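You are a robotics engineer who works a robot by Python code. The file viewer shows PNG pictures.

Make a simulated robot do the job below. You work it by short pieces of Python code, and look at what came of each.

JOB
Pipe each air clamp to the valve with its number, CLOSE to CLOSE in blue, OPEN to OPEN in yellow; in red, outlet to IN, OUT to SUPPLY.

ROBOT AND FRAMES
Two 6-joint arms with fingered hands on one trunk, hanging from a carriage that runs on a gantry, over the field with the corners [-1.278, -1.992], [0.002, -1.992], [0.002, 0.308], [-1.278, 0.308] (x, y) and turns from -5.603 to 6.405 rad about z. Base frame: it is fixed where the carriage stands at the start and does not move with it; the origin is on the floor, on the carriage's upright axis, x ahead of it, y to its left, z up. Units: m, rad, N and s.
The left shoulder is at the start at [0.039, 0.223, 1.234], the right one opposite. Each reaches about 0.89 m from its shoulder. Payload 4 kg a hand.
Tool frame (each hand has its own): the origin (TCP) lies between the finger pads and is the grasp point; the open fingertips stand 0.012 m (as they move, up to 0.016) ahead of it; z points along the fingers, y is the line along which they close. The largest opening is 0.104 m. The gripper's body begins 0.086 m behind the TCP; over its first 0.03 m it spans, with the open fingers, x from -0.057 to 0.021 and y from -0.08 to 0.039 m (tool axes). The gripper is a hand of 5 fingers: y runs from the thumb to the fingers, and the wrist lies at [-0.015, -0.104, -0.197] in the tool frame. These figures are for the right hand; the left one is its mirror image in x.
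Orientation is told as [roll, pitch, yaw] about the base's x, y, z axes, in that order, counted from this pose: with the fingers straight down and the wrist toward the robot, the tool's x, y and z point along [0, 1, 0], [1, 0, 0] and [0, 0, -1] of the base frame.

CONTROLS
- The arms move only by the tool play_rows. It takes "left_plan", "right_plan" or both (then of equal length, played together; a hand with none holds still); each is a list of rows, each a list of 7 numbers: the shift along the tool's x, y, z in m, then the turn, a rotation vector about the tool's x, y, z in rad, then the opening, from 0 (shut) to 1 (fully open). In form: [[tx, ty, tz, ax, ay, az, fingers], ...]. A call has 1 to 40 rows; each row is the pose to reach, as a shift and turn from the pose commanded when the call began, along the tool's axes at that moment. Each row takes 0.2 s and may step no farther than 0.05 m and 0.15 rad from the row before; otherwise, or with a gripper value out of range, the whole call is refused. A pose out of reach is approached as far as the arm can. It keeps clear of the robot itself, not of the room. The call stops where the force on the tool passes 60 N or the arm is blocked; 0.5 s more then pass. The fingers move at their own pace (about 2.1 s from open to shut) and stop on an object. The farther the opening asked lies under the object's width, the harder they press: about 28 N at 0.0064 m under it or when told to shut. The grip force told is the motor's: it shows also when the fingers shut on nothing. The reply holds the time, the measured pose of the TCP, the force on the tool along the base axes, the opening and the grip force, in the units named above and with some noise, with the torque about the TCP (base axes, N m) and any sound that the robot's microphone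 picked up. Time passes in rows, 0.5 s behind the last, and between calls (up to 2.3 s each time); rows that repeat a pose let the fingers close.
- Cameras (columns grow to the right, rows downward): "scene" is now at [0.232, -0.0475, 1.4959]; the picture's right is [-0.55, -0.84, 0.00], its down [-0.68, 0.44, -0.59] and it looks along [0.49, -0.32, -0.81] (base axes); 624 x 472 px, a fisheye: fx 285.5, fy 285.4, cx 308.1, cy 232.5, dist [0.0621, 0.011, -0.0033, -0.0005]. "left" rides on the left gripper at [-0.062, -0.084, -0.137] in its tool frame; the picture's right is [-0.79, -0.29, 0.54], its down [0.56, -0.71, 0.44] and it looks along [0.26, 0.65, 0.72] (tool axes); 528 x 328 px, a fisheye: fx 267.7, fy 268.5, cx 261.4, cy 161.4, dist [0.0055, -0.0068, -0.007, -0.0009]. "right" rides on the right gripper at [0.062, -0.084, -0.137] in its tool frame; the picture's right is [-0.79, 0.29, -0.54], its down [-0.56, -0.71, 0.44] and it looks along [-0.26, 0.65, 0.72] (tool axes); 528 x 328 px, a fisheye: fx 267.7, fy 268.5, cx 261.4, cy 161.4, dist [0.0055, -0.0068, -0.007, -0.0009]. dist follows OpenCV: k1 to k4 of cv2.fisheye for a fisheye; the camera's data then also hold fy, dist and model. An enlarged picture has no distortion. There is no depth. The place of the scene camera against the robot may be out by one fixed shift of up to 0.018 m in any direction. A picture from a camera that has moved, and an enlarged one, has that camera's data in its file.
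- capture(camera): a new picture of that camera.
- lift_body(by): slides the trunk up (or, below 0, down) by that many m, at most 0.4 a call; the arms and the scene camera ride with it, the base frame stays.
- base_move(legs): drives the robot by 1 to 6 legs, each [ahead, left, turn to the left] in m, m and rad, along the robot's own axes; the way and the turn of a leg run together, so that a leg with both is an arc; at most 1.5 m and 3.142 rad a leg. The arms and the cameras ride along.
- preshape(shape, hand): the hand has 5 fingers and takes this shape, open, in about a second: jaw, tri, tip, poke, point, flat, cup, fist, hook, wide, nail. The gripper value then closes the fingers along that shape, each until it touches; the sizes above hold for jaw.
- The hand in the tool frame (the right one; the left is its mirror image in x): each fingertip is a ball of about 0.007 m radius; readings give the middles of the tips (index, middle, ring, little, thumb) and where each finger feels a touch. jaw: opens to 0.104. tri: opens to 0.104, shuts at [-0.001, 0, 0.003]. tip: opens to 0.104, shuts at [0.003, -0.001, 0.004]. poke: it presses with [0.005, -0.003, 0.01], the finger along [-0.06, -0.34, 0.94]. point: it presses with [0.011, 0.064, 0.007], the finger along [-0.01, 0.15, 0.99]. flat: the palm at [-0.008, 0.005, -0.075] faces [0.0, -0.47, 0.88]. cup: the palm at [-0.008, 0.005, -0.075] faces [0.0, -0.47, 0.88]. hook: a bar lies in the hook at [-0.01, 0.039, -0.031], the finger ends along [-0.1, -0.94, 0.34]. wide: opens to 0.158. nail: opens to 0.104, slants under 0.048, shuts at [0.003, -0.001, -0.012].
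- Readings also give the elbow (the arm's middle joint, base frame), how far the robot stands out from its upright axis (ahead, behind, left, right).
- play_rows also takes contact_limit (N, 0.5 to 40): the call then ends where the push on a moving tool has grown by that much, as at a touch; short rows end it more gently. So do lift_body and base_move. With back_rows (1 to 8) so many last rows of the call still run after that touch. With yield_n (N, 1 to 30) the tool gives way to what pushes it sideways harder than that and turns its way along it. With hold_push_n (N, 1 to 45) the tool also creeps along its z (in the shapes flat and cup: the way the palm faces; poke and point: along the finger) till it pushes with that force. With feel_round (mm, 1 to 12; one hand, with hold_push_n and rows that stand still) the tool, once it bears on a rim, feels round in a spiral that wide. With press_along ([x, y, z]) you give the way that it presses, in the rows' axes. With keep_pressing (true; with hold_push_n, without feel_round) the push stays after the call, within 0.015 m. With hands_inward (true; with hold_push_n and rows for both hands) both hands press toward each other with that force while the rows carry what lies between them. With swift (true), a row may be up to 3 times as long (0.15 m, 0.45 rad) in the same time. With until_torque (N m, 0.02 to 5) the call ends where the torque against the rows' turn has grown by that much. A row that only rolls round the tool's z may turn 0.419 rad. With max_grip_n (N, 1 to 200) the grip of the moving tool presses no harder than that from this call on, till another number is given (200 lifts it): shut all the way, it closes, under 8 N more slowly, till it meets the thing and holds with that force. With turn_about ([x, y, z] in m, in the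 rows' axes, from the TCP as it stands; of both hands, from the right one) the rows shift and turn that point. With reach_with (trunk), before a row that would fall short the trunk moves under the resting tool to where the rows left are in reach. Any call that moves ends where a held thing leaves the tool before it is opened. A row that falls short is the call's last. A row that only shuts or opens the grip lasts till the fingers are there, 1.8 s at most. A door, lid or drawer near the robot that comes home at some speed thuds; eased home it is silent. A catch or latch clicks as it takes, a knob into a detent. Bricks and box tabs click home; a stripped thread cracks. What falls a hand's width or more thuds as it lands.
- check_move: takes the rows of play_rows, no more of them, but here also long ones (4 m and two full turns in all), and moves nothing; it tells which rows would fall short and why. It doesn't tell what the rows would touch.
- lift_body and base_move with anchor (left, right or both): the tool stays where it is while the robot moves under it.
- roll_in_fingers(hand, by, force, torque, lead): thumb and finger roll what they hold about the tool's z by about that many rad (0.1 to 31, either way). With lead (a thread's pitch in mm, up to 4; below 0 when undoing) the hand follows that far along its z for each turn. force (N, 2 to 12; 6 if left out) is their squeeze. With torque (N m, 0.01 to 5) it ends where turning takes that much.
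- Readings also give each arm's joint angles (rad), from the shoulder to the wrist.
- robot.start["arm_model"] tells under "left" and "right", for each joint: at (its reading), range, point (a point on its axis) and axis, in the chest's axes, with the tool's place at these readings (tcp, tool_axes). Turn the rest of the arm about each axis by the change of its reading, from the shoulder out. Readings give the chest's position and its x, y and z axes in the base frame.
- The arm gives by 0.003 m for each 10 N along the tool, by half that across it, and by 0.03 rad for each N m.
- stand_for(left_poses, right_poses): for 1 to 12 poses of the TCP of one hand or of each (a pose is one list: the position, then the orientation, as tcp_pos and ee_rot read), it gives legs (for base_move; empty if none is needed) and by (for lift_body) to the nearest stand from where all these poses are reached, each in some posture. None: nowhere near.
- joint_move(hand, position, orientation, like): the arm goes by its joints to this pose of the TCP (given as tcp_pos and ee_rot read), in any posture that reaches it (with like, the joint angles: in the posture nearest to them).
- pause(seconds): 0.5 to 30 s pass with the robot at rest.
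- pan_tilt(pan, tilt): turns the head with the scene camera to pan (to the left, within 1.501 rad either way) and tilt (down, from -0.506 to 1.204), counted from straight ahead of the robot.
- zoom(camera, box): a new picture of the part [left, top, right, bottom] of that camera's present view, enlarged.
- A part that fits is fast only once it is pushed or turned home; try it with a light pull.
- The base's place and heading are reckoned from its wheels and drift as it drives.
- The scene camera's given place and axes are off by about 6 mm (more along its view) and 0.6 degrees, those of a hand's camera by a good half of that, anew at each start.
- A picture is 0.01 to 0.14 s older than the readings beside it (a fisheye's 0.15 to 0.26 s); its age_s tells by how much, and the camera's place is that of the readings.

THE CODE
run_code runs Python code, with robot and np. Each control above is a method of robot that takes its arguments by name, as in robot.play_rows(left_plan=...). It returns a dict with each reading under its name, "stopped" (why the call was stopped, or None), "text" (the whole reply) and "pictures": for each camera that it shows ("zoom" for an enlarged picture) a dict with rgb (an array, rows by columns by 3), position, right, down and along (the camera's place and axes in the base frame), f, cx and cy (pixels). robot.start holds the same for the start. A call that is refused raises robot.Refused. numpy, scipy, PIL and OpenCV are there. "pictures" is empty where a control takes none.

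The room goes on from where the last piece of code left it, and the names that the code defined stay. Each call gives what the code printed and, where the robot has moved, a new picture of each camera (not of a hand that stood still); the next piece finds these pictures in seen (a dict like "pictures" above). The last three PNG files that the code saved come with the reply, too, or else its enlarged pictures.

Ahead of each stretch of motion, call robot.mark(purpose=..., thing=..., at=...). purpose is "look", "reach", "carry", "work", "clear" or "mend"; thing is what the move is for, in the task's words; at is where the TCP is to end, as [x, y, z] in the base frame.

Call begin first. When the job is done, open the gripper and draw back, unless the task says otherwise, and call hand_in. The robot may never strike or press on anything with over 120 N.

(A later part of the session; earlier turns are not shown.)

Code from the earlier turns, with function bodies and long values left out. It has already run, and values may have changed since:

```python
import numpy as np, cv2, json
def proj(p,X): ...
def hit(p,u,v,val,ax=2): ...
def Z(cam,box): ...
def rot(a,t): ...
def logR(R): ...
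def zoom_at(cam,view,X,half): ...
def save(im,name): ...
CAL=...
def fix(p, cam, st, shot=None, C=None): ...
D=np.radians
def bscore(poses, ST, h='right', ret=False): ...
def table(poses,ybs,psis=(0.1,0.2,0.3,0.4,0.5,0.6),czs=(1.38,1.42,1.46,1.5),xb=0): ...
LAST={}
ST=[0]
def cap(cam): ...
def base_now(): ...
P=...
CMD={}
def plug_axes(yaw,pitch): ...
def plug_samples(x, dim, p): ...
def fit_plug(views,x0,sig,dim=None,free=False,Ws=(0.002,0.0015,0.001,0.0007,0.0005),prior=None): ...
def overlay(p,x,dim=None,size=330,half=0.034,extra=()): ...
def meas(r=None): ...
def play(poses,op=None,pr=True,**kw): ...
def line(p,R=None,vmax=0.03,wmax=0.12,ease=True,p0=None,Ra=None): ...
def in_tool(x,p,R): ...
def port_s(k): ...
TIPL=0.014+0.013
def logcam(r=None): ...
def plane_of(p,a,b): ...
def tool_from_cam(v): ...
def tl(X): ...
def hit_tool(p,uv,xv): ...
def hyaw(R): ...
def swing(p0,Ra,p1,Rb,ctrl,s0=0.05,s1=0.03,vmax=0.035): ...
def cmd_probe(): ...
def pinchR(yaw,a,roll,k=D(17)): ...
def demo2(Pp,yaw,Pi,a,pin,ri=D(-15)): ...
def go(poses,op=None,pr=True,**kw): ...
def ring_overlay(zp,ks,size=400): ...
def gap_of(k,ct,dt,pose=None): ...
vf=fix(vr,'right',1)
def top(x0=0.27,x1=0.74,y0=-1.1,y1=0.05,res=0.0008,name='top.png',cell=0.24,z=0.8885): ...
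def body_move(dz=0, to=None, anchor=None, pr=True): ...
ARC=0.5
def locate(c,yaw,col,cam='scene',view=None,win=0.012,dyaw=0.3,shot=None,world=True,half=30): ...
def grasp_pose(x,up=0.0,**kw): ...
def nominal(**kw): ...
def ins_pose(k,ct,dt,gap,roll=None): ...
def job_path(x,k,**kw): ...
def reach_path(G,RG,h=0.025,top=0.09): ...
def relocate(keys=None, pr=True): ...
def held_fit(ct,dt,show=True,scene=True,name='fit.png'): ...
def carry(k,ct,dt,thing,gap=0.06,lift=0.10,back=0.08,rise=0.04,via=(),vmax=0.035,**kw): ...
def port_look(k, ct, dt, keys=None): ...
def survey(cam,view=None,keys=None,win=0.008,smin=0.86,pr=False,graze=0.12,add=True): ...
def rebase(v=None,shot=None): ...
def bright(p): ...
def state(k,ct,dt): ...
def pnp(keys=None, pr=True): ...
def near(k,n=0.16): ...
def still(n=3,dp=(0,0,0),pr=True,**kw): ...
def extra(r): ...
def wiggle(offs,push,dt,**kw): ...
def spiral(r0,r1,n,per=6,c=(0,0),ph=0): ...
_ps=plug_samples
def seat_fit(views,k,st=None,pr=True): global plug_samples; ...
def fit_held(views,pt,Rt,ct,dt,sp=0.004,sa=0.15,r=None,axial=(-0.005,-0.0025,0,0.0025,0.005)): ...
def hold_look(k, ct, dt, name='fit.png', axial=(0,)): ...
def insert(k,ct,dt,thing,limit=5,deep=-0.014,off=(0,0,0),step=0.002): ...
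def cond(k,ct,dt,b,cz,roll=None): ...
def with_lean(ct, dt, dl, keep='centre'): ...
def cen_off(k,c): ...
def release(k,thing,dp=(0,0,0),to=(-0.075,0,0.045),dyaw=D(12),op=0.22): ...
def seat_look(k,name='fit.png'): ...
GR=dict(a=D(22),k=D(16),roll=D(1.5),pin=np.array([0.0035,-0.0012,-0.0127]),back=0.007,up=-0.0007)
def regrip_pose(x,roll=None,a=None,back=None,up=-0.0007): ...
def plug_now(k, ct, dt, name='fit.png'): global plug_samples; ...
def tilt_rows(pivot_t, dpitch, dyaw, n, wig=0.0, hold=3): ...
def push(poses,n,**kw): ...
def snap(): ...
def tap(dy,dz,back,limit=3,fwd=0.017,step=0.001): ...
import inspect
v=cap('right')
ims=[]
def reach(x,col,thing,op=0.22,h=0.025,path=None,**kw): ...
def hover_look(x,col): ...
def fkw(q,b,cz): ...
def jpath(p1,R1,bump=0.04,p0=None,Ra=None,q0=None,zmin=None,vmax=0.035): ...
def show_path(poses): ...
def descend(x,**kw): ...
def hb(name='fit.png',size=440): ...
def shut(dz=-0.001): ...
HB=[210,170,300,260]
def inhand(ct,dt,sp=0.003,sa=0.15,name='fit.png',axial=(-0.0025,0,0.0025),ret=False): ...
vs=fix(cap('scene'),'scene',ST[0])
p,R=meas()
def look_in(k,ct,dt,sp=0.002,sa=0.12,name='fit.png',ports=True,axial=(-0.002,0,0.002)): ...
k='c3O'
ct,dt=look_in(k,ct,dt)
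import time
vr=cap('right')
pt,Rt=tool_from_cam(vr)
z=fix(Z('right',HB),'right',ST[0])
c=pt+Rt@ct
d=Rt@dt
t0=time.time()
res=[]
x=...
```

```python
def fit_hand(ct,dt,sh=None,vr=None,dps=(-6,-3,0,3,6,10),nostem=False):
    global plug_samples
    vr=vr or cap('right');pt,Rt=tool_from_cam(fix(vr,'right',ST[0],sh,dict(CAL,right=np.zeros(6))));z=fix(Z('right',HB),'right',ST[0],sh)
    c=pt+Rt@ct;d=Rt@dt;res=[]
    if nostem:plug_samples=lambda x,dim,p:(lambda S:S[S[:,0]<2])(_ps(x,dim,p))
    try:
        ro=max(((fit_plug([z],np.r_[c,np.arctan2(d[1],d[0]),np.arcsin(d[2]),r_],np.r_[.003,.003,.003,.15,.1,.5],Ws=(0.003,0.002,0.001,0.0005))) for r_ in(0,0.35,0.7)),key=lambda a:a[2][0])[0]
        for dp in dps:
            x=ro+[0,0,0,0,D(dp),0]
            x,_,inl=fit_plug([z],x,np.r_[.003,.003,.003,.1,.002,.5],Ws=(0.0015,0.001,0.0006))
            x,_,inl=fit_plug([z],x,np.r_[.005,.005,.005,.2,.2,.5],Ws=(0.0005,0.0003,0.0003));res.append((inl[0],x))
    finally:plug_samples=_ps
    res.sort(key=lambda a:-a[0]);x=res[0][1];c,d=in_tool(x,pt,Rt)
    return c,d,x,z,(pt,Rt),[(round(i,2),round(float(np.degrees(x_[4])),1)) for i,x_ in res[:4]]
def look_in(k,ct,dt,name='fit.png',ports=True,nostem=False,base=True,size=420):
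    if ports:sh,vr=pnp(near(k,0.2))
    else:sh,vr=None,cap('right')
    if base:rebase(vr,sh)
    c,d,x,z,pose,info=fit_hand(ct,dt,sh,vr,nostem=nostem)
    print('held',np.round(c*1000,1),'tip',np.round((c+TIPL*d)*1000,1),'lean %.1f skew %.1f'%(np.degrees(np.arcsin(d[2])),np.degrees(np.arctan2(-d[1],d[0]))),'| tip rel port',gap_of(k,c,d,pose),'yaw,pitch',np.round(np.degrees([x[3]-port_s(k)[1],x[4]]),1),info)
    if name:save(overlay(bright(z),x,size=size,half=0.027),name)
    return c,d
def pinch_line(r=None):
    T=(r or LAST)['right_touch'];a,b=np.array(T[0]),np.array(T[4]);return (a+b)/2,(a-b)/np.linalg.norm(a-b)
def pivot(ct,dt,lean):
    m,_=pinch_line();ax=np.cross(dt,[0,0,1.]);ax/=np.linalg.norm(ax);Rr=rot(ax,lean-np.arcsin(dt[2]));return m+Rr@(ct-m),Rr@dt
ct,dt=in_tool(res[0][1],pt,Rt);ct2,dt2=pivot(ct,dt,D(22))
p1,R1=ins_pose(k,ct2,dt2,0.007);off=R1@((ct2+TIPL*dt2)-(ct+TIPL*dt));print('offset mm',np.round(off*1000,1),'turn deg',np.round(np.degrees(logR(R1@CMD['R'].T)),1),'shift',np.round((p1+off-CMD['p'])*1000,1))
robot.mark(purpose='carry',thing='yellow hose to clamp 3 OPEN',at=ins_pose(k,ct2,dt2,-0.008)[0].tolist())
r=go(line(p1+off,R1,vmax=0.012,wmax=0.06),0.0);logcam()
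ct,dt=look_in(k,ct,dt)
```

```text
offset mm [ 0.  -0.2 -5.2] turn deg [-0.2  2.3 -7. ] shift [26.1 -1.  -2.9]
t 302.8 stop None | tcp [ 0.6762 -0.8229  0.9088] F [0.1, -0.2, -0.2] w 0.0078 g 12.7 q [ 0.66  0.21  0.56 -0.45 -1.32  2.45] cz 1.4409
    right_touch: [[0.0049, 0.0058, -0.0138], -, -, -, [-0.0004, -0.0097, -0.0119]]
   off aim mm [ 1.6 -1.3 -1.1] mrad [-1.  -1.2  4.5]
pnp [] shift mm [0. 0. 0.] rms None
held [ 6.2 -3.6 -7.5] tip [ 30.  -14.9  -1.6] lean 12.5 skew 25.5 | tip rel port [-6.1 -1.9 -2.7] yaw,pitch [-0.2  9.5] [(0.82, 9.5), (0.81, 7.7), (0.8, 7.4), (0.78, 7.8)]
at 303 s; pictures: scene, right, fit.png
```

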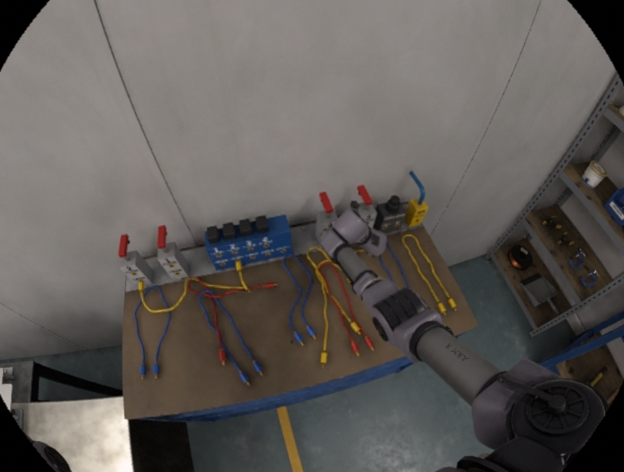

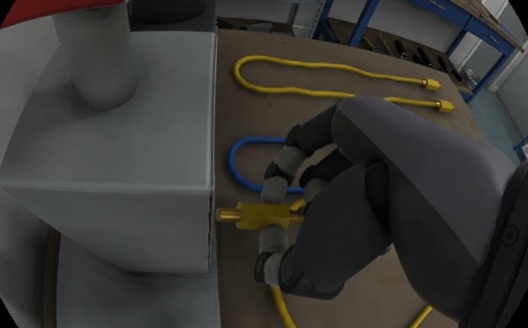

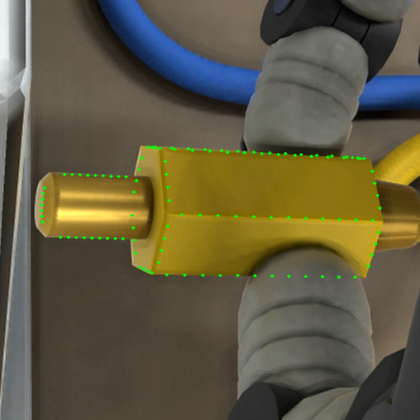

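```python
def feed(dp0,dist,limit=3,step=0.0012,dp1=(0,0,0),s0=0,s1=1):
    # ahead by dist along the port's axis; dp0 blended in over the first rows, dp1 between s0 and s1 (m ahead)
    pa=CMD['p'].copy();Rn=CMD['R'].copy();yw=port_s(k)[1];e=np.array([np.cos(yw),np.sin(yw),0]);A=np.arange(step,dist+1e-6,step)
    poses=[(pa+e*a+np.array(dp0)*min(1,a/0.003)+np.array(dp1)*np.clip((a-s0)/(s1-s0),0,1),Rn) for a in A]
    r=play(poses,0.0,pr=False,contact_limit=limit);print('feed t',r['time'],(r['stopped'] or '')[:30],'went',np.round((meas()[0]-pa)*1000,1),'F',r['right_ft_force'],'grip',r['right_grip_force'],extra(r));return r
def snap(box=(200,175,300,255)):
    z=Z('right',list(box));ims.append(cv2.resize(np.clip(bright(z)['rgb']*1.4,0,255).astype(np.uint8),(400,400),interpolation=cv2.INTER_AREA))
robot.mark(purpose='work',thing='yellow plug into clamp 3 OPEN',at=ins_pose(k,ct2,dt2,-0.013)[0].tolist())
ims=[];r=feed((0,0.001,-0.001),0.012,limit=2.5);snap();F=still(2);save(np.hstack(ims),'a.png')
```

```text
feed t 305.2 stopped in row 9 (right hand): went [ 8.3  0.9 -0.4] F [-1.1, -1.4, -0.4] grip 16.8 []
move [0. 0. 0.] mean F [-1.44, -1.22, -0.39] grip 12.6 w 0.008  []
at 306 s; pictures: scene, right, a.png
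```

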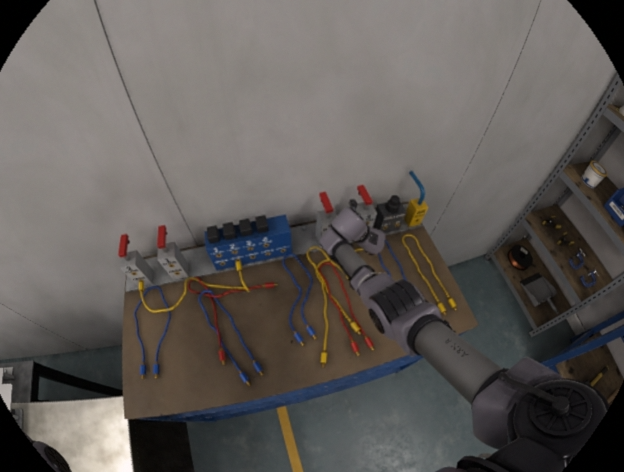

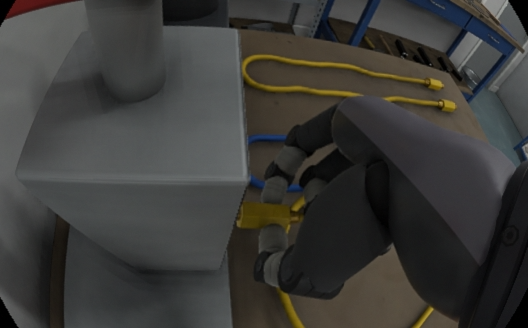

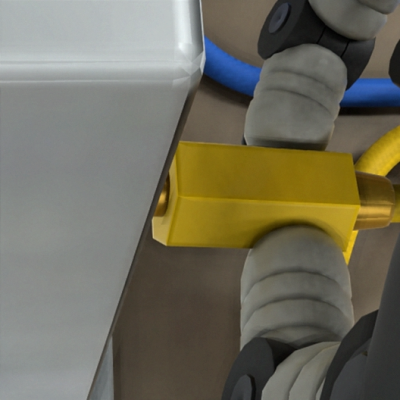

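```python
def glide(dp,n=None,hold=2,pr=True,**kw):
    pa=CMD['p'].copy();Rn=CMD['R'].copy();dp=np.array(dp,float)/1000;n=n or max(1,int(np.ceil(np.linalg.norm(dp)/0.0015)))
    r=play([(pa+dp*(i+1)/n,Rn) for i in range(n)]+[(pa+dp,Rn)]*hold,None,pr=False,**kw);F=np.array(r.get('right_mean force',r['right_ft_force']))
    if pr:print('glide',np.round(dp*1000,1),'t',r['time'],'F',F,'T',r['right_torque'],'grip',r['right_grip_force'],'tcp',np.round((meas()[0]-port_s(k)[0])*1000,1),r['stopped'] or '',extra(r) or '')
    return F
ims=[];F=glide((2.5,-1,2.5));snap()
F=glide((2.5,0.6*F[1],2.5));snap();save(np.hstack(ims),'a.png')
ct,dt=look_in(k,ct,dt,ports=False,nostem=True,base=False)
```

```text
glide [ 2.5 -1.   2.5] t 307.4 F [-2.27 -0.9  -1.41] T [0.04, 0.01, -0.06] grip 28.1 tcp [-26.1  -4.2 -16.4]  
glide [ 2.5 -0.5  2.5] t 308.5 F [-4.82 -1.83 -2.2 ] T [0.04, 0.0, -0.01] grip 27.9 tcp [-25.   -3.6 -15.5]  
held [ 3.8 -1.4 -6. ] tip [ 26.5 -14.1   1.2] lean 15.5 skew 29.3 | tip rel port [ 2.1 -2.6 -4.2] yaw,pitch [3.2 6.2] [(0.61, 6.2), (0.51, 10.5), (0.5, 11.2), (0.48, 10.3)]
at 309 s; pictures: scene, a.png, fit.png
```

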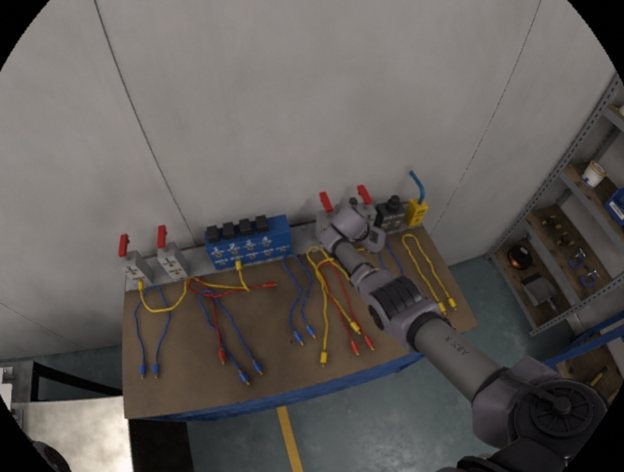

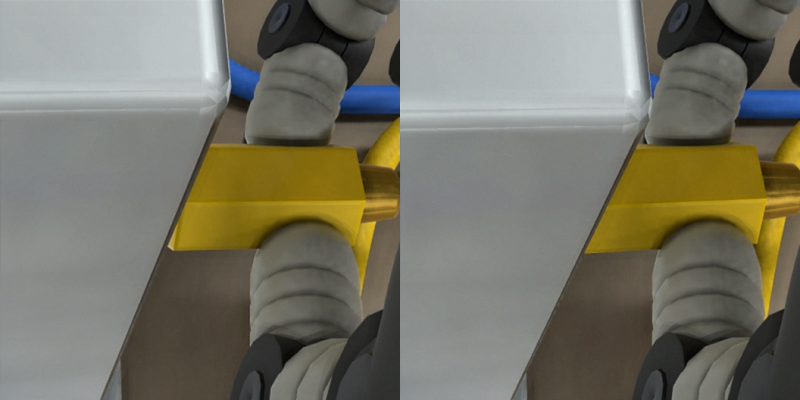

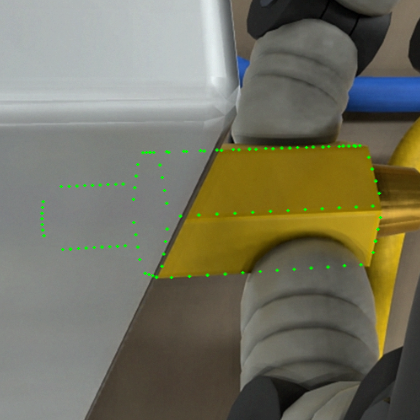

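```python
print('nominal tcp at gap 0',np.round((ins_pose(k,ct2,dt2,0)[0]-port_s(k)[0])*1000,1))
ims=[];F=glide((0,-1.4,-1.6));snap()
F=glide((1.5,0.7*F[1],0.7*F[2]));snap();save(np.hstack(ims),'a.png')
```

```text
nominal tcp at gap 0 [-30.5  -1.2 -10.1]
glide [ 0.  -1.4 -1.6] t 309.4 F [-2.92 -0.25 -1.85] T [0.06, -0.01, 0.02] grip 28.1 tcp [-23.9  -6.  -14. ]  
glide [ 1.5 -0.2 -1.3] t 310.5 F [-4.43 -0.22  0.18] T [0.02, -0.07, 0.0] grip 27.6 tcp [-23.8  -6.  -16.3]
at 311 s; pictures: scene, a.png
```

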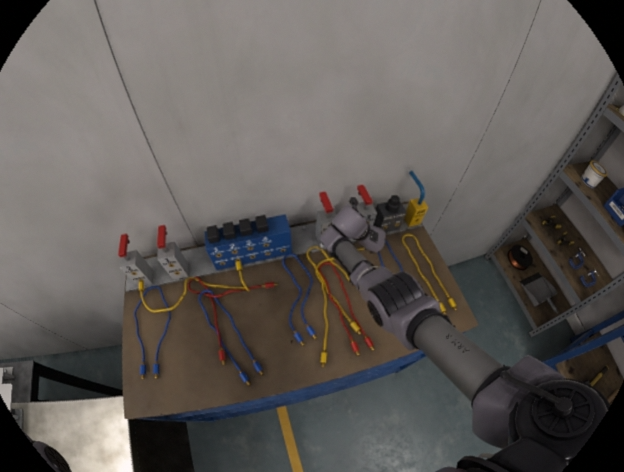

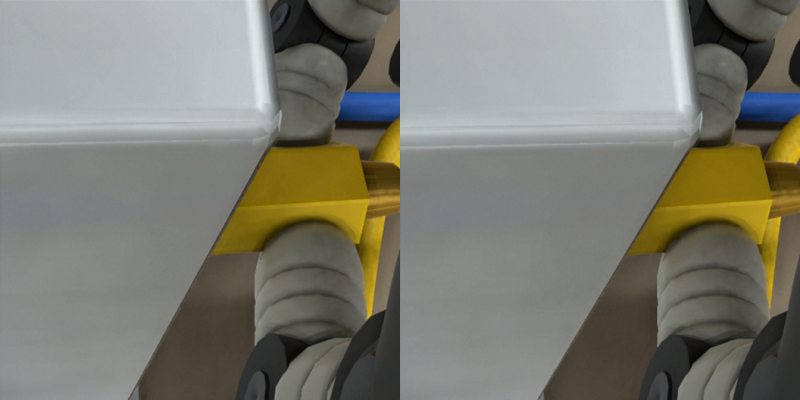

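```python
ims=[]
for i in range(3):
    F=glide((2.0,0.6*F[1],0.6*F[2]+0.2));snap()
    if F[0]<-10:break
save(np.hstack(ims),'a.png')
```

```text
glide [ 2.  -0.1  0.3] t 311.4 F [-8.17 -0.6   0.29] T [0.03, -0.1, 0.02] grip 27.9 tcp [-23.1  -5.  -17.1]  
glide [ 2.  -0.4  0.4] t 312.3 F [-13.59   0.54   1.96] T [0.02, -0.17, 0.05] grip 27.6 tcp [-22.3  -4.6 -16.3]
at 312 s; pictures: scene, a.png
```

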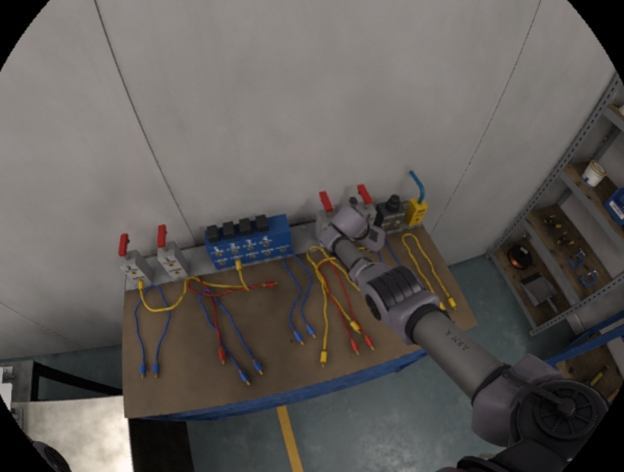

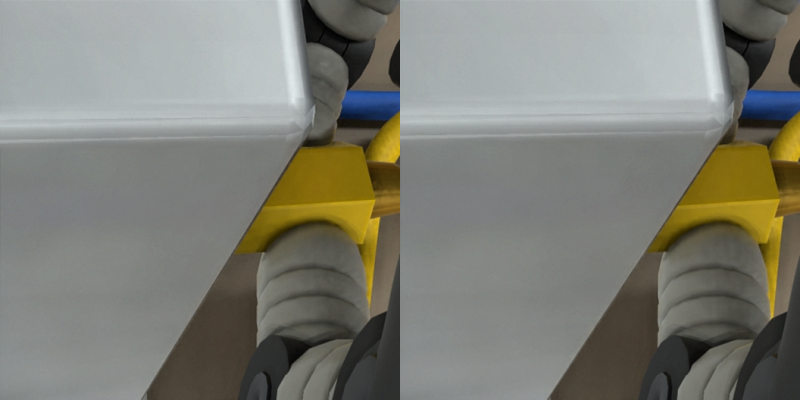

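```python
sh_last=max(s for c_,s in CAL['shot'] if c_=='right' and np.abs(CAL['shot'][(c_,s)]).max()>1e-5);print(sh_last,CAL['shot'][('right',sh_last)])
def rear_fit(k,sh,tmax=0.1,name='fit.png',sig=0.001):
    global plug_samples
    z=fix(Z('right',HB),'right',ST[0],sh);X,yw=port_s(k);pt,Rt=tool_from_cam(fix(cap('right'),'right',ST[0],sh,dict(CAL,right=np.zeros(6))));m=pt+Rt@pinch_line()[0]
    plug_samples=lambda x,dim,p:(lambda S:S[((S[:,0]==0)&(S[:,2]<tmax))|((S[:,0]==1)&(S[:,2]<0))])(_ps(x,dim,p))
    def prior(xx):
        d=plug_axes(xx[3],xx[4])[0];e=xx[:3]+d*(X[0]+0.002-xx[0])/d[0]-X;return np.array([e[1]/sig,e[2]/sig])
    res=[]
    try:
        for dy in(0,5,10):
            for dp in(-5,0,5,10):
                d=plug_axes(yw+D(dy),D(dp))[0];x0=np.r_[m+d*0.003,yw+D(dy),D(dp),D(23)]
                x,_,inl=fit_plug([z],x0,np.r_[.004,.004,.004,.1,.03,.3],Ws=(0.003,0.002,0.001),prior=prior)
                x,_,inl=fit_plug([z],x,np.r_[.004,.004,.004,.2,.2,.3],Ws=(0.0006,0.0004,0.0003),prior=prior);res.append((inl[0],x))
    finally:plug_samples=_ps
    res.sort(key=lambda a:-a[0])
    for i,x in res[:5]:
        d=plug_axes(x[3],x[4])[0];print('inl %.2f'%i,'tip',np.round((x[:3]+TIPL*d-X)*1000,1),'yaw,pitch,roll',np.round(np.degrees(x[3:]-[yw,0,0]),1),'axis-pinch',np.round(((x[:3]-m)-d*((x[:3]-m)@d))*1000,1))
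    save(overlay(bright(z),res[0][1],size=520,half=0.027,extra=[X]),name);print('pinch rel port',np.round((m-X)*1000,1));return res[0][1]
xr=rear_fit(k,sh_last)
```

```text
25 [ 0.0011 -0.0007 -0.0018  0.0007  0.0002 -0.0008]
inl 0.57 tip [ 6.1 -0.3 -0.3] yaw,pitch,roll [ 1.7 -5.  20.9] axis-pinch [0.2 3.  3.7]
inl 0.55 tip [ 6.1 -0.6 -0.1] yaw,pitch,roll [ 1.8 -3.3 21.2] axis-pinch [0.1 2.6 2.9]
inl 0.55 tip [ 5.7 -0.6  0.1] yaw,pitch,roll [ 3.   0.2 21.8] axis-pinch [-0.1  2.   1.2]
inl 0.53 tip [ 5.4 -0.5  0.2] yaw,pitch,roll [ 3.6  1.4 21.8] axis-pinch [-0.1  1.8  0.6]
inl 0.42 tip [3.6 0.1 0.3] yaw,pitch,roll [ 8.  10.1 21.7] axis-pinch [ 0.6  0.3 -3.8]
pinch rel port [-26.3  -4.3  -1.2]
at 312 s; pictures: fit.png
```

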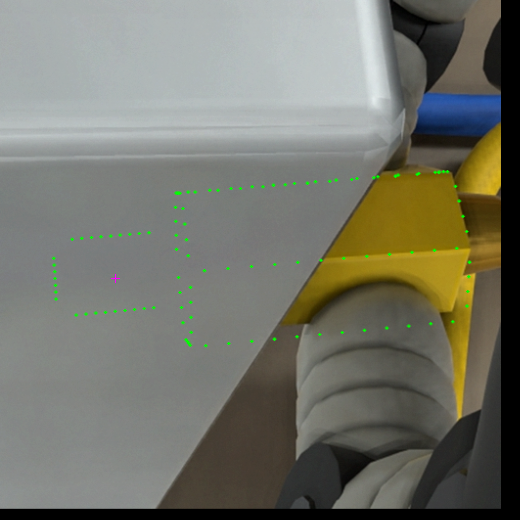

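```python
ims=[];F=glide((-3.5,1.5,1.5));snap()
F=glide((0,1.5,2));snap()
F=glide((0,-1.5,2));snap()
save(np.hstack(ims),'a.png')
```

```text
glide [-3.5  1.5  1.5] t 313.4 F [-4.47 -0.73 -2.22] T [0.0, 0.01, 0.02] grip 27.9 tcp [-23.5  -5.1 -14.5]  
glide [0.  1.5 2. ] t 314.4 F [-3.42 -2.48 -2.49] T [0.02, -0.01, -0.06] grip 27.9 tcp [-22.4  -3.2 -12.1]  
glide [ 0.  -1.5  2. ] t 315.3 F [-1.25 -2.22 -3.99] T [0.03, 0.06, -0.09] grip 27.9 tcp [-22.4  -4.7 -11.1]
at 315 s; pictures: scene, right, a.png
```

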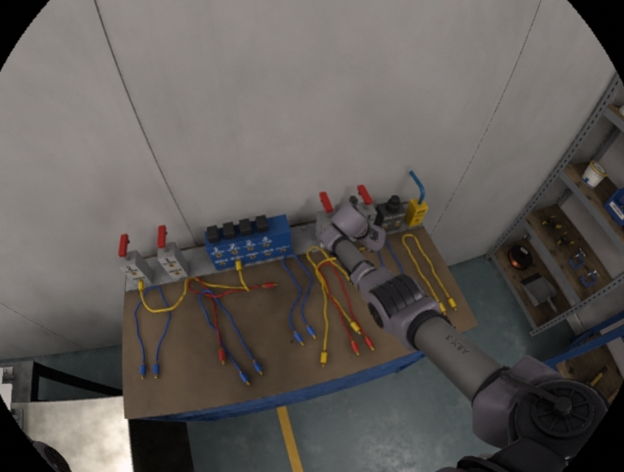

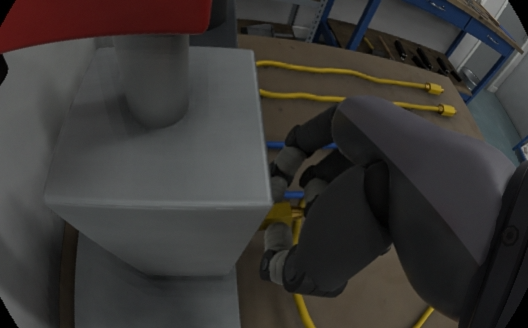

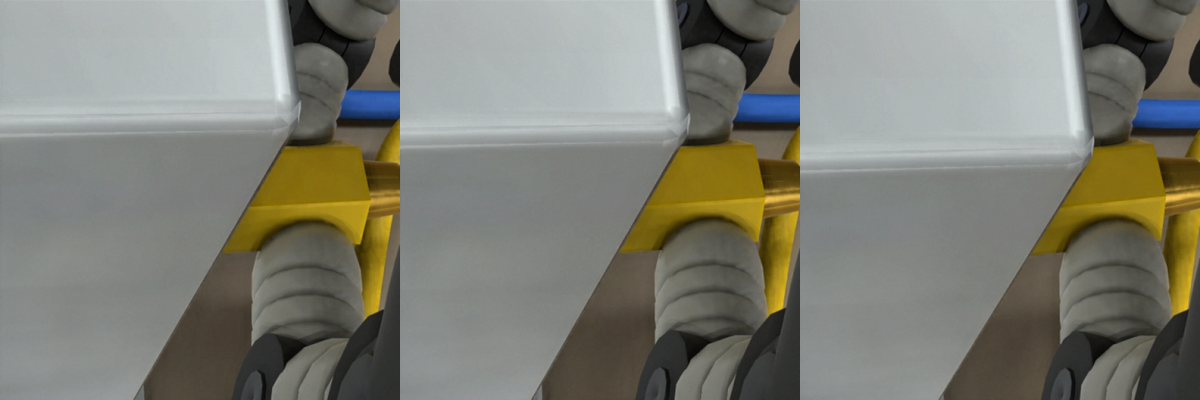

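```python
ims=[];F=glide((2,-1.2,-1.5));snap()
F=glide((1,-0.8,-1.5));snap()
F=glide((0,-1.0,-1.5));snap()
save(np.hstack(ims),'a.png')
```

```text
glide [ 2.  -1.2 -1.5] t 316.2 F [-6.13 -1.18 -1.55] T [0.01, -0.01, -0.1] grip 27.5 tcp [-21.6  -6.4 -13.3]  
glide [ 1.  -0.8 -1.5] t 317.1 F [-8.7   0.6  -0.54] T [0.02, -0.06, -0.13] grip 27.5 tcp [-21.9  -6.2 -13.6]  
glide [ 0.  -1.  -1.5] t 318.0 F [-8.68  1.26  1.67] T [0.01, -0.1, -0.11] grip 27.7 tcp [-20.6  -4.8 -14.1]
at 318 s; pictures: scene, right, a.png
```

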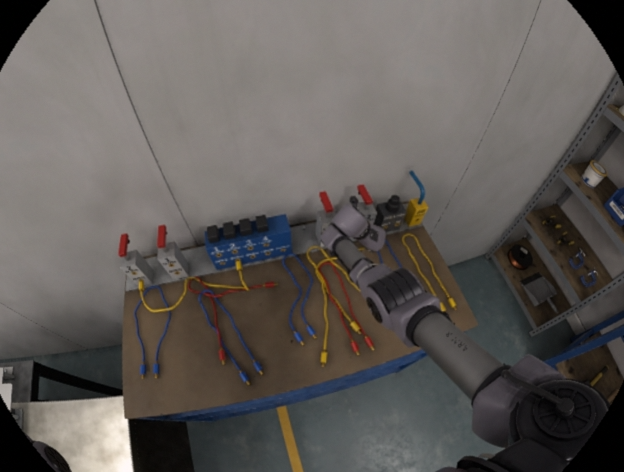

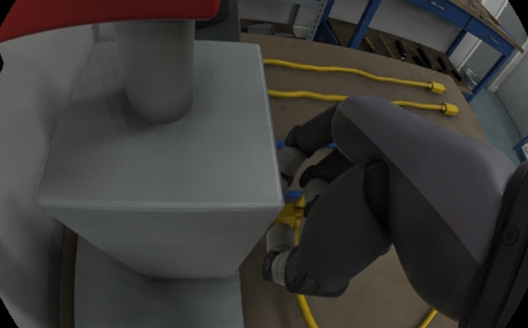

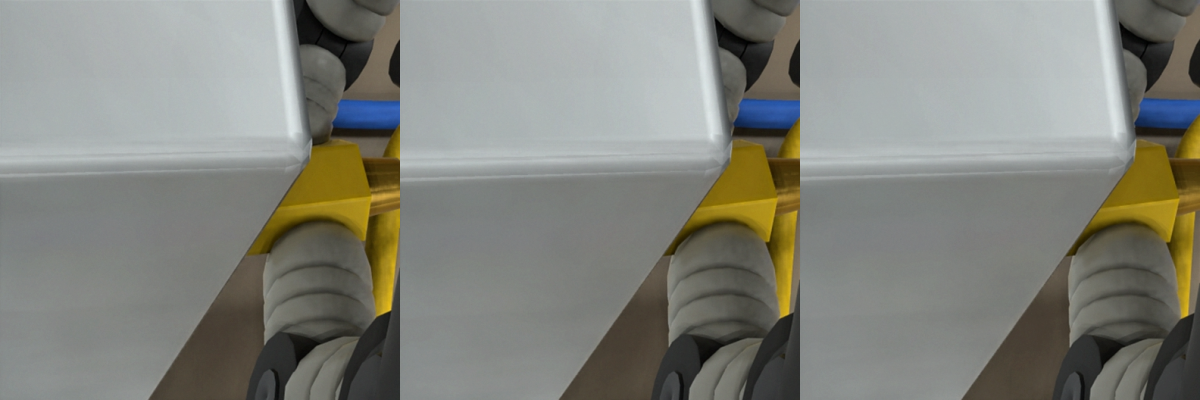

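```python
ims=[];F=glide((-1.5,4,0.8));snap()
F=glide((0,2.5,0));snap()
save(np.hstack(ims),'a.png')
```

```text
glide [-1.5  4.   0.8] t 319.1 F [-4.52 -3.55 -1.13] T [0.06, -0.03, -0.12] grip 28.5 tcp [-21.5  -6.3 -13.1]  
glide [0.  2.5 0. ] t 320.0 F [-5.1  -5.71 -1.33] T [0.05, -0.04, -0.09] grip 28.2 tcp [-22.4  -4.6 -13.4]
at 320 s; pictures: scene, a.png
```

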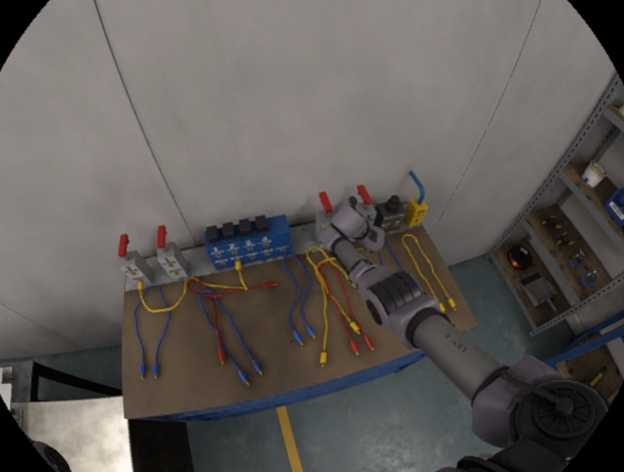

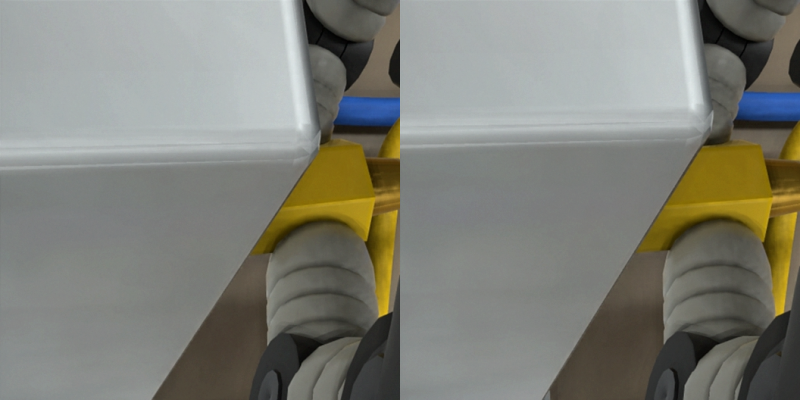

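```python
robot.mark(purpose='work',thing='yellow plug in clamp 3 OPEN: light pull',at=(CMD['p']+[-0.005,-0.005,0]).tolist())
F=glide((-4.5,-5.0,-0.5))
if F[0]<1.8:F=glide((-0.5*(2.6-F[0]),0.5*F[1],0.5*F[2]))
print(F)
```

```text
glide [-4.5 -5.  -0.5] t 321.5 F [ 1.87 -1.5  -1.34] T [0.03, 0.05, -0.1] grip 28.2 tcp [-22.8  -5.6 -12.7]  
[ 1.87 -1.5  -1.34]
at 322 s; pictures: scene
```

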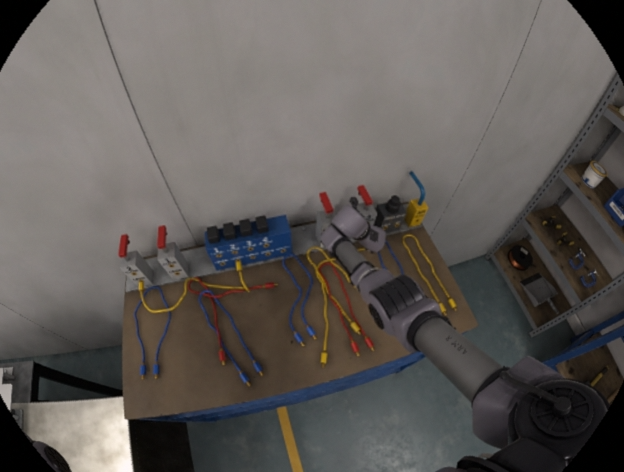

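```python
def seat_look(k,name='fit.png',scene=True):
    sh,vr=pnp(near(k,0.25),pr=False);rebase(vr,sh);st=ST[0];X,yw=port_s(k)
    z=fix(zoom_at('right',fix(vr,'right',st,sh),X+[-0.015,0,0.0],40),'right',st,sh);xs=seat_fit([z],k);ims=[overlay(bright(z),xs,size=400,half=0.03,extra=[X])]
    if scene:
        zs=fix(zoom_at('scene',fix(cap('scene'),'scene',st),X+[-0.018,0,0],16),'scene',st);ims.append(overlay(bright(zs),xs,size=400,half=0.03,extra=[X]))
    save(np.hstack(ims),name);return xs
r=release(k,'yellow plug in clamp 3 OPEN',dp=(0.001,-0.001,-0.0007))
xs=seat_look(k)
```

```text
t 323.7 stop None | tcp [ 0.6127 -0.8266  0.9566] F [-0.1, -0.5, 0.0] w 0.0241 g 0.0 q [ 0.28  0.27  1.31 -0.35 -1.57  2.17] cz 1.4413
   off aim mm [-1.2  0.   0.1] mrad [-2.1  4.5 -2.9]
seat c3O gap mm 4.6 yz [-2.3 -2.3] yaw,pitch deg [6.3 7. ] [0.85]
at 324 s; pictures: scene, right, fit.png
```

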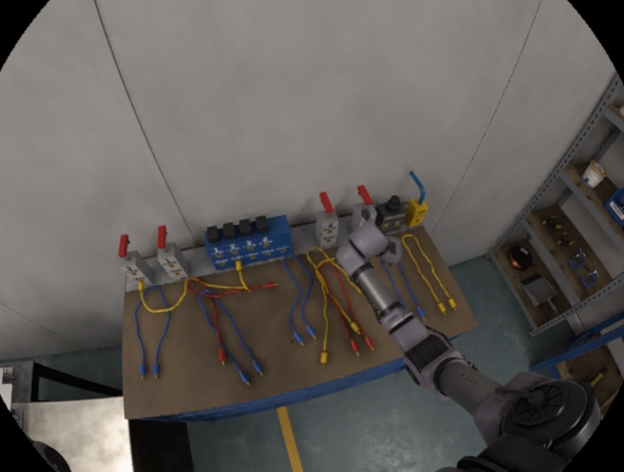

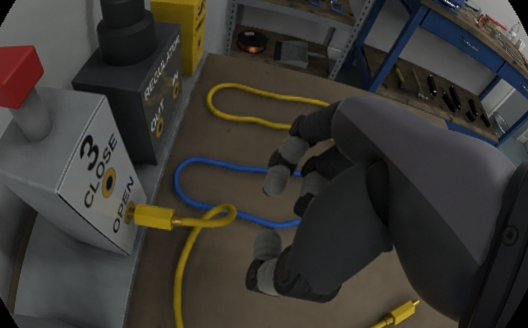

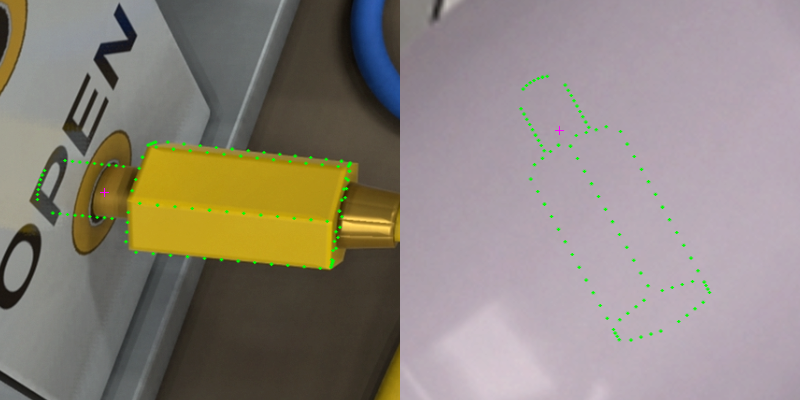

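```python
GR['up']=-0.0032;RI=D(-10)
def mk(x,y,a):return np.array([x,y,0.8885,D(a),0,0])
ybs=np.arange(-0.46,-0.17,0.04)
for nm,x_,k_ in(('YB-L',mk(0.339,-0.568,178),'v3O'),('YC-R',mk(0.46,-0.765,211),'v4O'),('RB-R',mk(0.362,-0.708,187),'SUP')):
    print(nm,k_);table(job_path(x_,k_),ybs,psis=(0.25,0.32,0.4,0.5,0.6),czs=(1.40,1.44,1.48))
```

```text
YB-L v3O
yb [-0.46 -0.42 -0.38 -0.34 -0.3  -0.26 -0.22 -0.18] cz (1.4, 1.44, 1.48)
0.25  . . 1 2 4 6 6 . |  . . . 3 4 6 8 9 |  . . . . . 4 7 8
0.32  . 0 2 4 6 . . . |  . . 2 4 6 7 8 . |  . . . . 6 8 9 9
0.40  0 2 4 5 . . . . |  . 2 4 6 7 5 . . |  . . 3 6 7 9 7 .
0.50  2 4 4 . . . . . |  2 4 6 6 . . . . |  . 4 6 8 6 . . .
0.60  4 4 . . . . . . |  4 6 4 . . . . . |  4 6 7 5 . 0 . .
YC-R v4O
yb [-0.46 -0.42 -0.38 -0.34 -0.3  -0.26 -0.22 -0.18] cz (1.4, 1.44, 1.48)
0.25  . . 0 0 . . . . |  . . 2 . . . . . |  . . . . . . . .
0.32  0 1 1 1 . . . . |  . 2 2 . . . . . |  . . . . . . . .
0.40  2 3 3 . . . . . |  3 3 3 3 . . . . |  . 4 . . . . . .
0.50  5 . . . . . . . |  5 6 . . . . . . |  5 6 3 . . . . .
0.60  . . . . . . . . |  6 . . . . . . . |  6 7 . . . . . .
RB-R SUP
yb [-0.46 -0.42 -0.38 -0.34 -0.3  -0.26 -0.22 -0.18] cz (1.4, 1.44, 1.48)
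0.25  2 3 5 7 6 . . . |  1 4 5 7 8 8 6 . |  . . . 5 7 7 . .
0.32  3 5 7 . . . . . |  3 5 7 8 8 . . . |  . 4 7 8 9 9 . .
0.40  5 . . . . . . . |  5 7 7 . . . . . |  5 7 8 9 . . . .
0.50  . . . . . . . . |  7 . . . . . . . |  7 8 . . . . . .
0.60  . . . . . . . . |  . . . . . . . . |  5 . . . . . . .
at 324 s; pictures: none, as the robot has not moved
```

```python
def best_stand(paths,ybs,psis=np.arange(0.25,0.71,0.05),czs=None,xbs=(0,),top_n=5):
    b,cz=base_now();czs=czs or (cz-0.04,cz,cz+0.04)
    S=np.array([(xb,y,ps,c) for xb in xbs for ps in psis for c in czs for y in ybs]);sc=np.full(len(S),0.45)
    for P in paths:
        al=sc>0.08
        if al.any():sc[al]=np.minimum(sc[al],bscore(P,S[al]))
    idx=np.argsort(-sc)[:24];out=[]
    for i in idx:
        N=S[i]+np.array([[0,0,0,0],[-0.018,0,0,0],[0,0.012,0.02,0],[0,-0.012,-0.02,0]]);m=min(bscore(P,N).min() for P in paths)
        out.append((min(m,0.33)-0.05*(abs(S[i][3]-cz)>0.005)-0.1*abs(S[i][1]-b[1])-0.03*abs(S[i][2]-b[2]),m,S[i]))
    out.sort(key=lambda a:-a[0])
    for o in out[:top_n]:print('score %.2f margin %.2f'%o[:2],np.round(o[2],3))
    return out[0][2]
t0=time.time()
paths=[job_path(mk(0.339,-0.568,178),'v3O'),job_path(mk(0.46,-0.765,211),'v4O'),job_path(mk(0.362,-0.708,187),'SUP')]
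S=best_stand(paths,np.arange(-0.48,-0.33,0.02));print(time.time()-t0,ARC)
```

```text
score 0.13 margin 0.14 [ 0.    -0.42   0.45   1.441]
score 0.12 margin 0.13 [ 0.    -0.4    0.4    1.441]
score -0.14 margin -0.13 [ 0.    -0.4    0.45   1.441]
score -0.23 margin -0.22 [ 0.    -0.46   0.55   1.441]
score -0.27 margin -0.25 [ 0.    -0.42   0.5    1.441]
8.253339767456055 0.5
at 324 s; pictures: none, as the robot has not moved
```

```python
b,cz=base_now();RI=D(-2)
for nm,x_,k_ in(('YC-R',mk(0.462,-0.765,211),'c4O'),('RB-R',mk(0.362,-0.708,187),'OUT')):
    print(nm,k_,bscore(job_path(x_,k_),[(*b,cz)]))
top(0.27,0.74,-0.95,-0.4,res=0.0008,name='top.png')
```

```text
YC-R c4O [0.1107]
RB-R OUT [0.4272]
at 324 s; pictures: top.png
```

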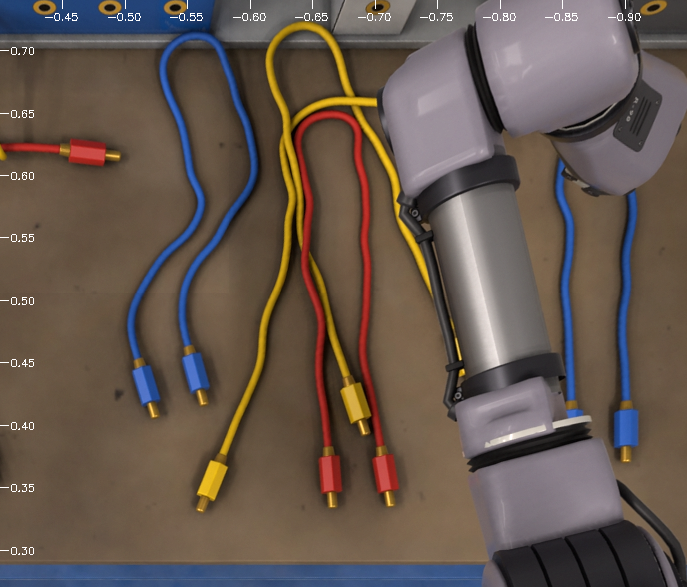

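```python
v=cap('right');vf=fix(v,'right',ST[0]);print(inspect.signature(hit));P=hit(vf,np.array([403.,312.]),0.8885);print(P)
x,z=locate(np.ravel(P)[:2],D(200),'y',cam='right',view=v,win=0.015,dyaw=0.4,world=False,half=36);save(overlay(bright(z),x,size=360,half=0.04),'fit.png')
x[3]%=2*np.pi
print(bscore(job_path(x,'c4O'),[(*b,cz)]),bscore(job_path(x,'c4O')[:1],[(*b,cz)]))
```

```text
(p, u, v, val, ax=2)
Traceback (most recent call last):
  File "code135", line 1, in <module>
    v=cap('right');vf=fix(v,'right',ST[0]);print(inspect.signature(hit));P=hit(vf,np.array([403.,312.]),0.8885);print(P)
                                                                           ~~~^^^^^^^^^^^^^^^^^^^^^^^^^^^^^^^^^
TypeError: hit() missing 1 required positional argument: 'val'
at 324 s; pictures: none, as the robot has not moved
```

```python
P=hit(vf,403.,312.,0.8885);print(P)
x,z=locate(np.ravel(P)[:2],D(200),'y',cam='right',view=v,win=0.015,dyaw=0.4,world=False,half=36);save(overlay(bright(z),x,size=360,half=0.04),'fit.png')
x[3]%=2*np.pi
print(bscore(job_path(x,'c4O'),[(*b,cz)]),bscore(job_path(x,'c4O')[:1],[(*b,cz)]))
```

```text
[ 0.4527 -0.7707  0.8885]
plug right [ 0.4565 -0.7703  0.8883] yaw 202.9 pitch -0.7 inl 0.94 score 1.21
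[0.1735] [0.202]
at 324 s; pictures: fit.png
```

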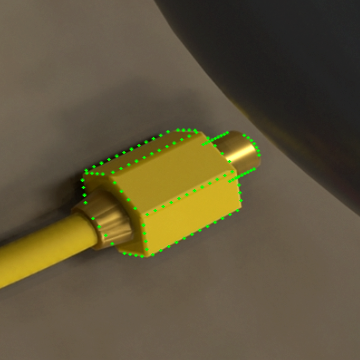

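```python
k='c4O';G,RG=grasp_pose(x);poses=jpath(G+[0,0,0.028],RG,bump=0.03);show_path(poses)
x1=reach(x,'y','yellow hose for clamp 4 OPEN',path=poses);x1[3]%=2*np.pi
if np.linalg.norm(x1[:2]-x[:2])<0.005:
    r=descend(x1);hb()
```

```text
[[0.613, -0.824, 0.956], [0.594, -0.815, 0.953], [0.573, -0.806, 0.952], [0.551, -0.798, 0.953], [0.53, -0.792, 0.954], [0.512, -0.788, 0.953], [0.496, -0.784, 0.95], [0.483, -0.781, 0.942], [0.472, -0.777, 0.929], [0.464, -0.771, 0.91]]
rows 30 qual (np.float64(0.12), 0.15)
t 330.4 stop None | tcp [ 0.4598 -0.7692  0.8989] F [-0.8, 0.9, -0.8] w 0.0241 g 0.1 q [ 0.29  0.5   1.19  1.06 -1.86 -1.35] cz 1.4413
   off aim mm [-1.3 -1.4 -1.1] mrad [-0.3 -5.1 -2.4]
   camera pose - aim mm [-0.  -0.4 -1. ] [-1.5 -4.5 -2.6]
plug right [ 0.4591 -0.7715  0.8882] yaw 203.0 pitch -0.6 inl 0.77 score 1.02
   vs scene mm [ 2.6 -1.2 -0.1] deg 0.1
t 332.2  tcp [0.4627, -0.7697, 0.8749] aim [ 0.4637 -0.769   0.8719] mean F [-1.14, 0.18, 6.42] T [0.07, 0.0, -0.02]
   tips [[0.0082, 0.0182, -0.0121], [-0.0098, -0.0036, -0.047], [0.0009, -0.0202, -0.0138]] touch [[0.003, 0.0173, -0.0061], None, None, None, [-0.0039, -0.0143, -0.0062]]
at 332 s; pictures: scene, right, fit.png
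```

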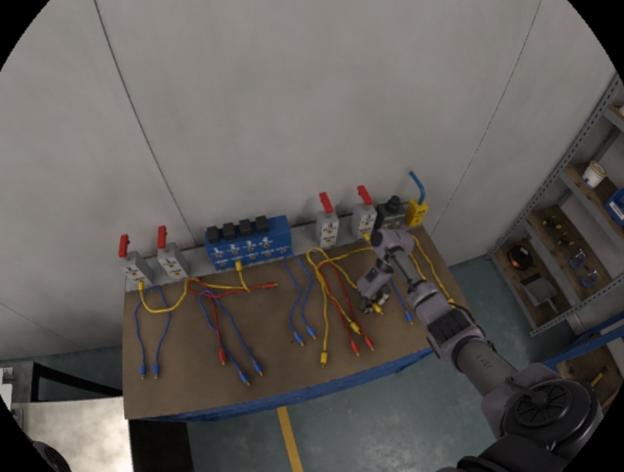

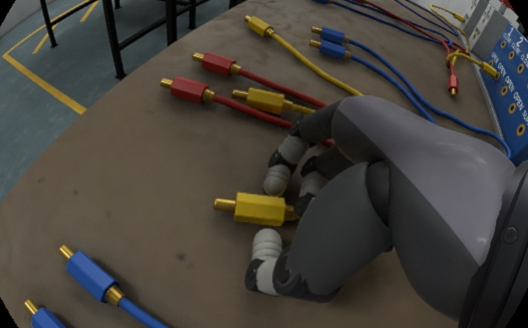

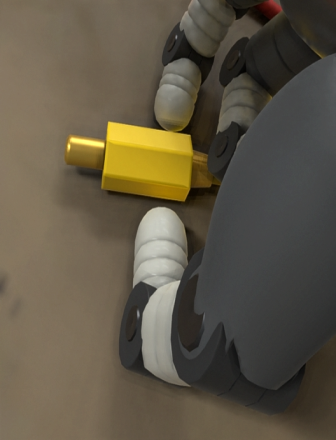

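```python
r=shut(0)
ct,dt=nominal();ct,dt=look_in(k,ct,dt,ports=False,base=False,size=360)
```

```text
t 333.5  tcp [0.4626, -0.7706, 0.8739] F [-0.8, -1.1, 3.9] [-0.56, -0.19, 5.61] w 0.0144 grip 28.7 []
   tips [[0.0078, 0.009, -0.0149], [-0.0095, -0.004, -0.0513], [-0.0004, -0.0152, -0.0145]] touch [[0.0052, 0.0049, -0.0137], None, None, None, [0.0002, -0.0104, -0.0122]]
held [  9.9  -4.8 -11.4] tip [ 33.3 -11.4   0.3] lean 25.7 skew 15.7 | tip rel port [-277.9  -94.6  -35.5] yaw,pitch [-157.1   -1.7] [(0.71, -1.7), (0.71, 0.5), (0.71, 0.5), (0.68, -5.4)]
at 334 s; pictures: scene, right, fit.png
```

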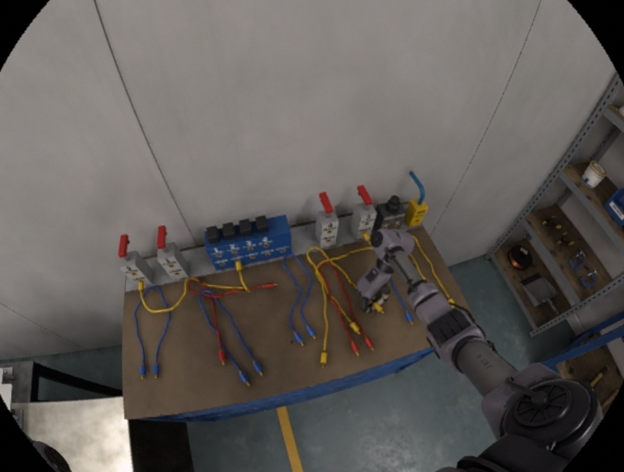

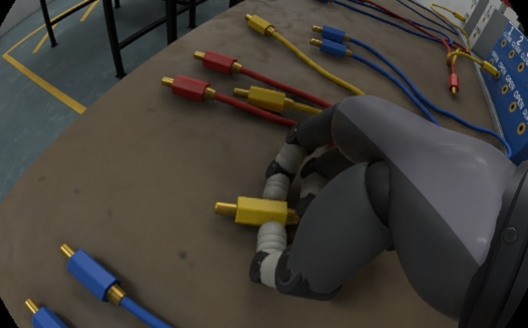

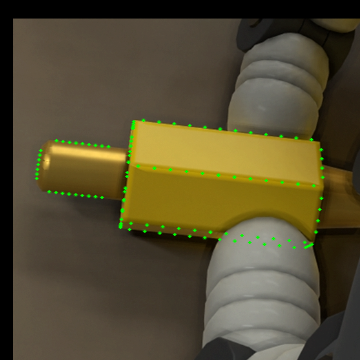

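```python
ctp,dtp=np.array([0.0088,-0.004,-0.0098]),nominal(k=D(20),a=D(24))[1]
r=carry(k,ctp,dtp,'yellow hose to clamp 4 OPEN',gap=0.028,lift=0.10,back=0.09,rise=0.05)
ct,dt=look_in(k,ctp,dtp)
```

```text
rows 30 qual (np.float64(0.17), 0.26) cam at end [ 0.7189 -0.6344  1.0733]
t 340.1 stop None | tcp [ 0.6504 -0.6919  0.9141] F [-0.7, 0.4, 0.1] w 0.0077 g 12.6 q [ 0.55 -0.    0.8  -0.62 -1.44  2.47] cz 1.4413
    right_touch: [[0.0046, 0.005, -0.0129], -, -, -, [-0.0013, -0.0091, -0.0129]]
   off aim mm [-1.8 -0.8  1.7] mrad [-0.   5.4 -1. ]
   tips [[0.0073, 0.0081, -0.0135], [-0.0101, -0.0023, -0.0588], [-0.0023, -0.0141, -0.013]] touch [[0.0046, 0.005, -0.0129], None, None, None, [-0.0013, -0.0091, -0.0129]]
pnp ['c4C', 'c4O', 'c3C'] shift mm [-0.8  1.6  0.3] rms 0.58
held [  8.6  -6.2 -10.4] tip [ 32.3 -17.7  -4.7] lean 12.3 skew 25.8 | tip rel port [-30.3   6.2   6.9] yaw,pitch [ 5.9 11.3] [(0.89, 11.3), (0.83, 11.4), (0.8, 10.1), (0.78, 10.0)]
at 341 s; pictures: scene, right, fit.png
```

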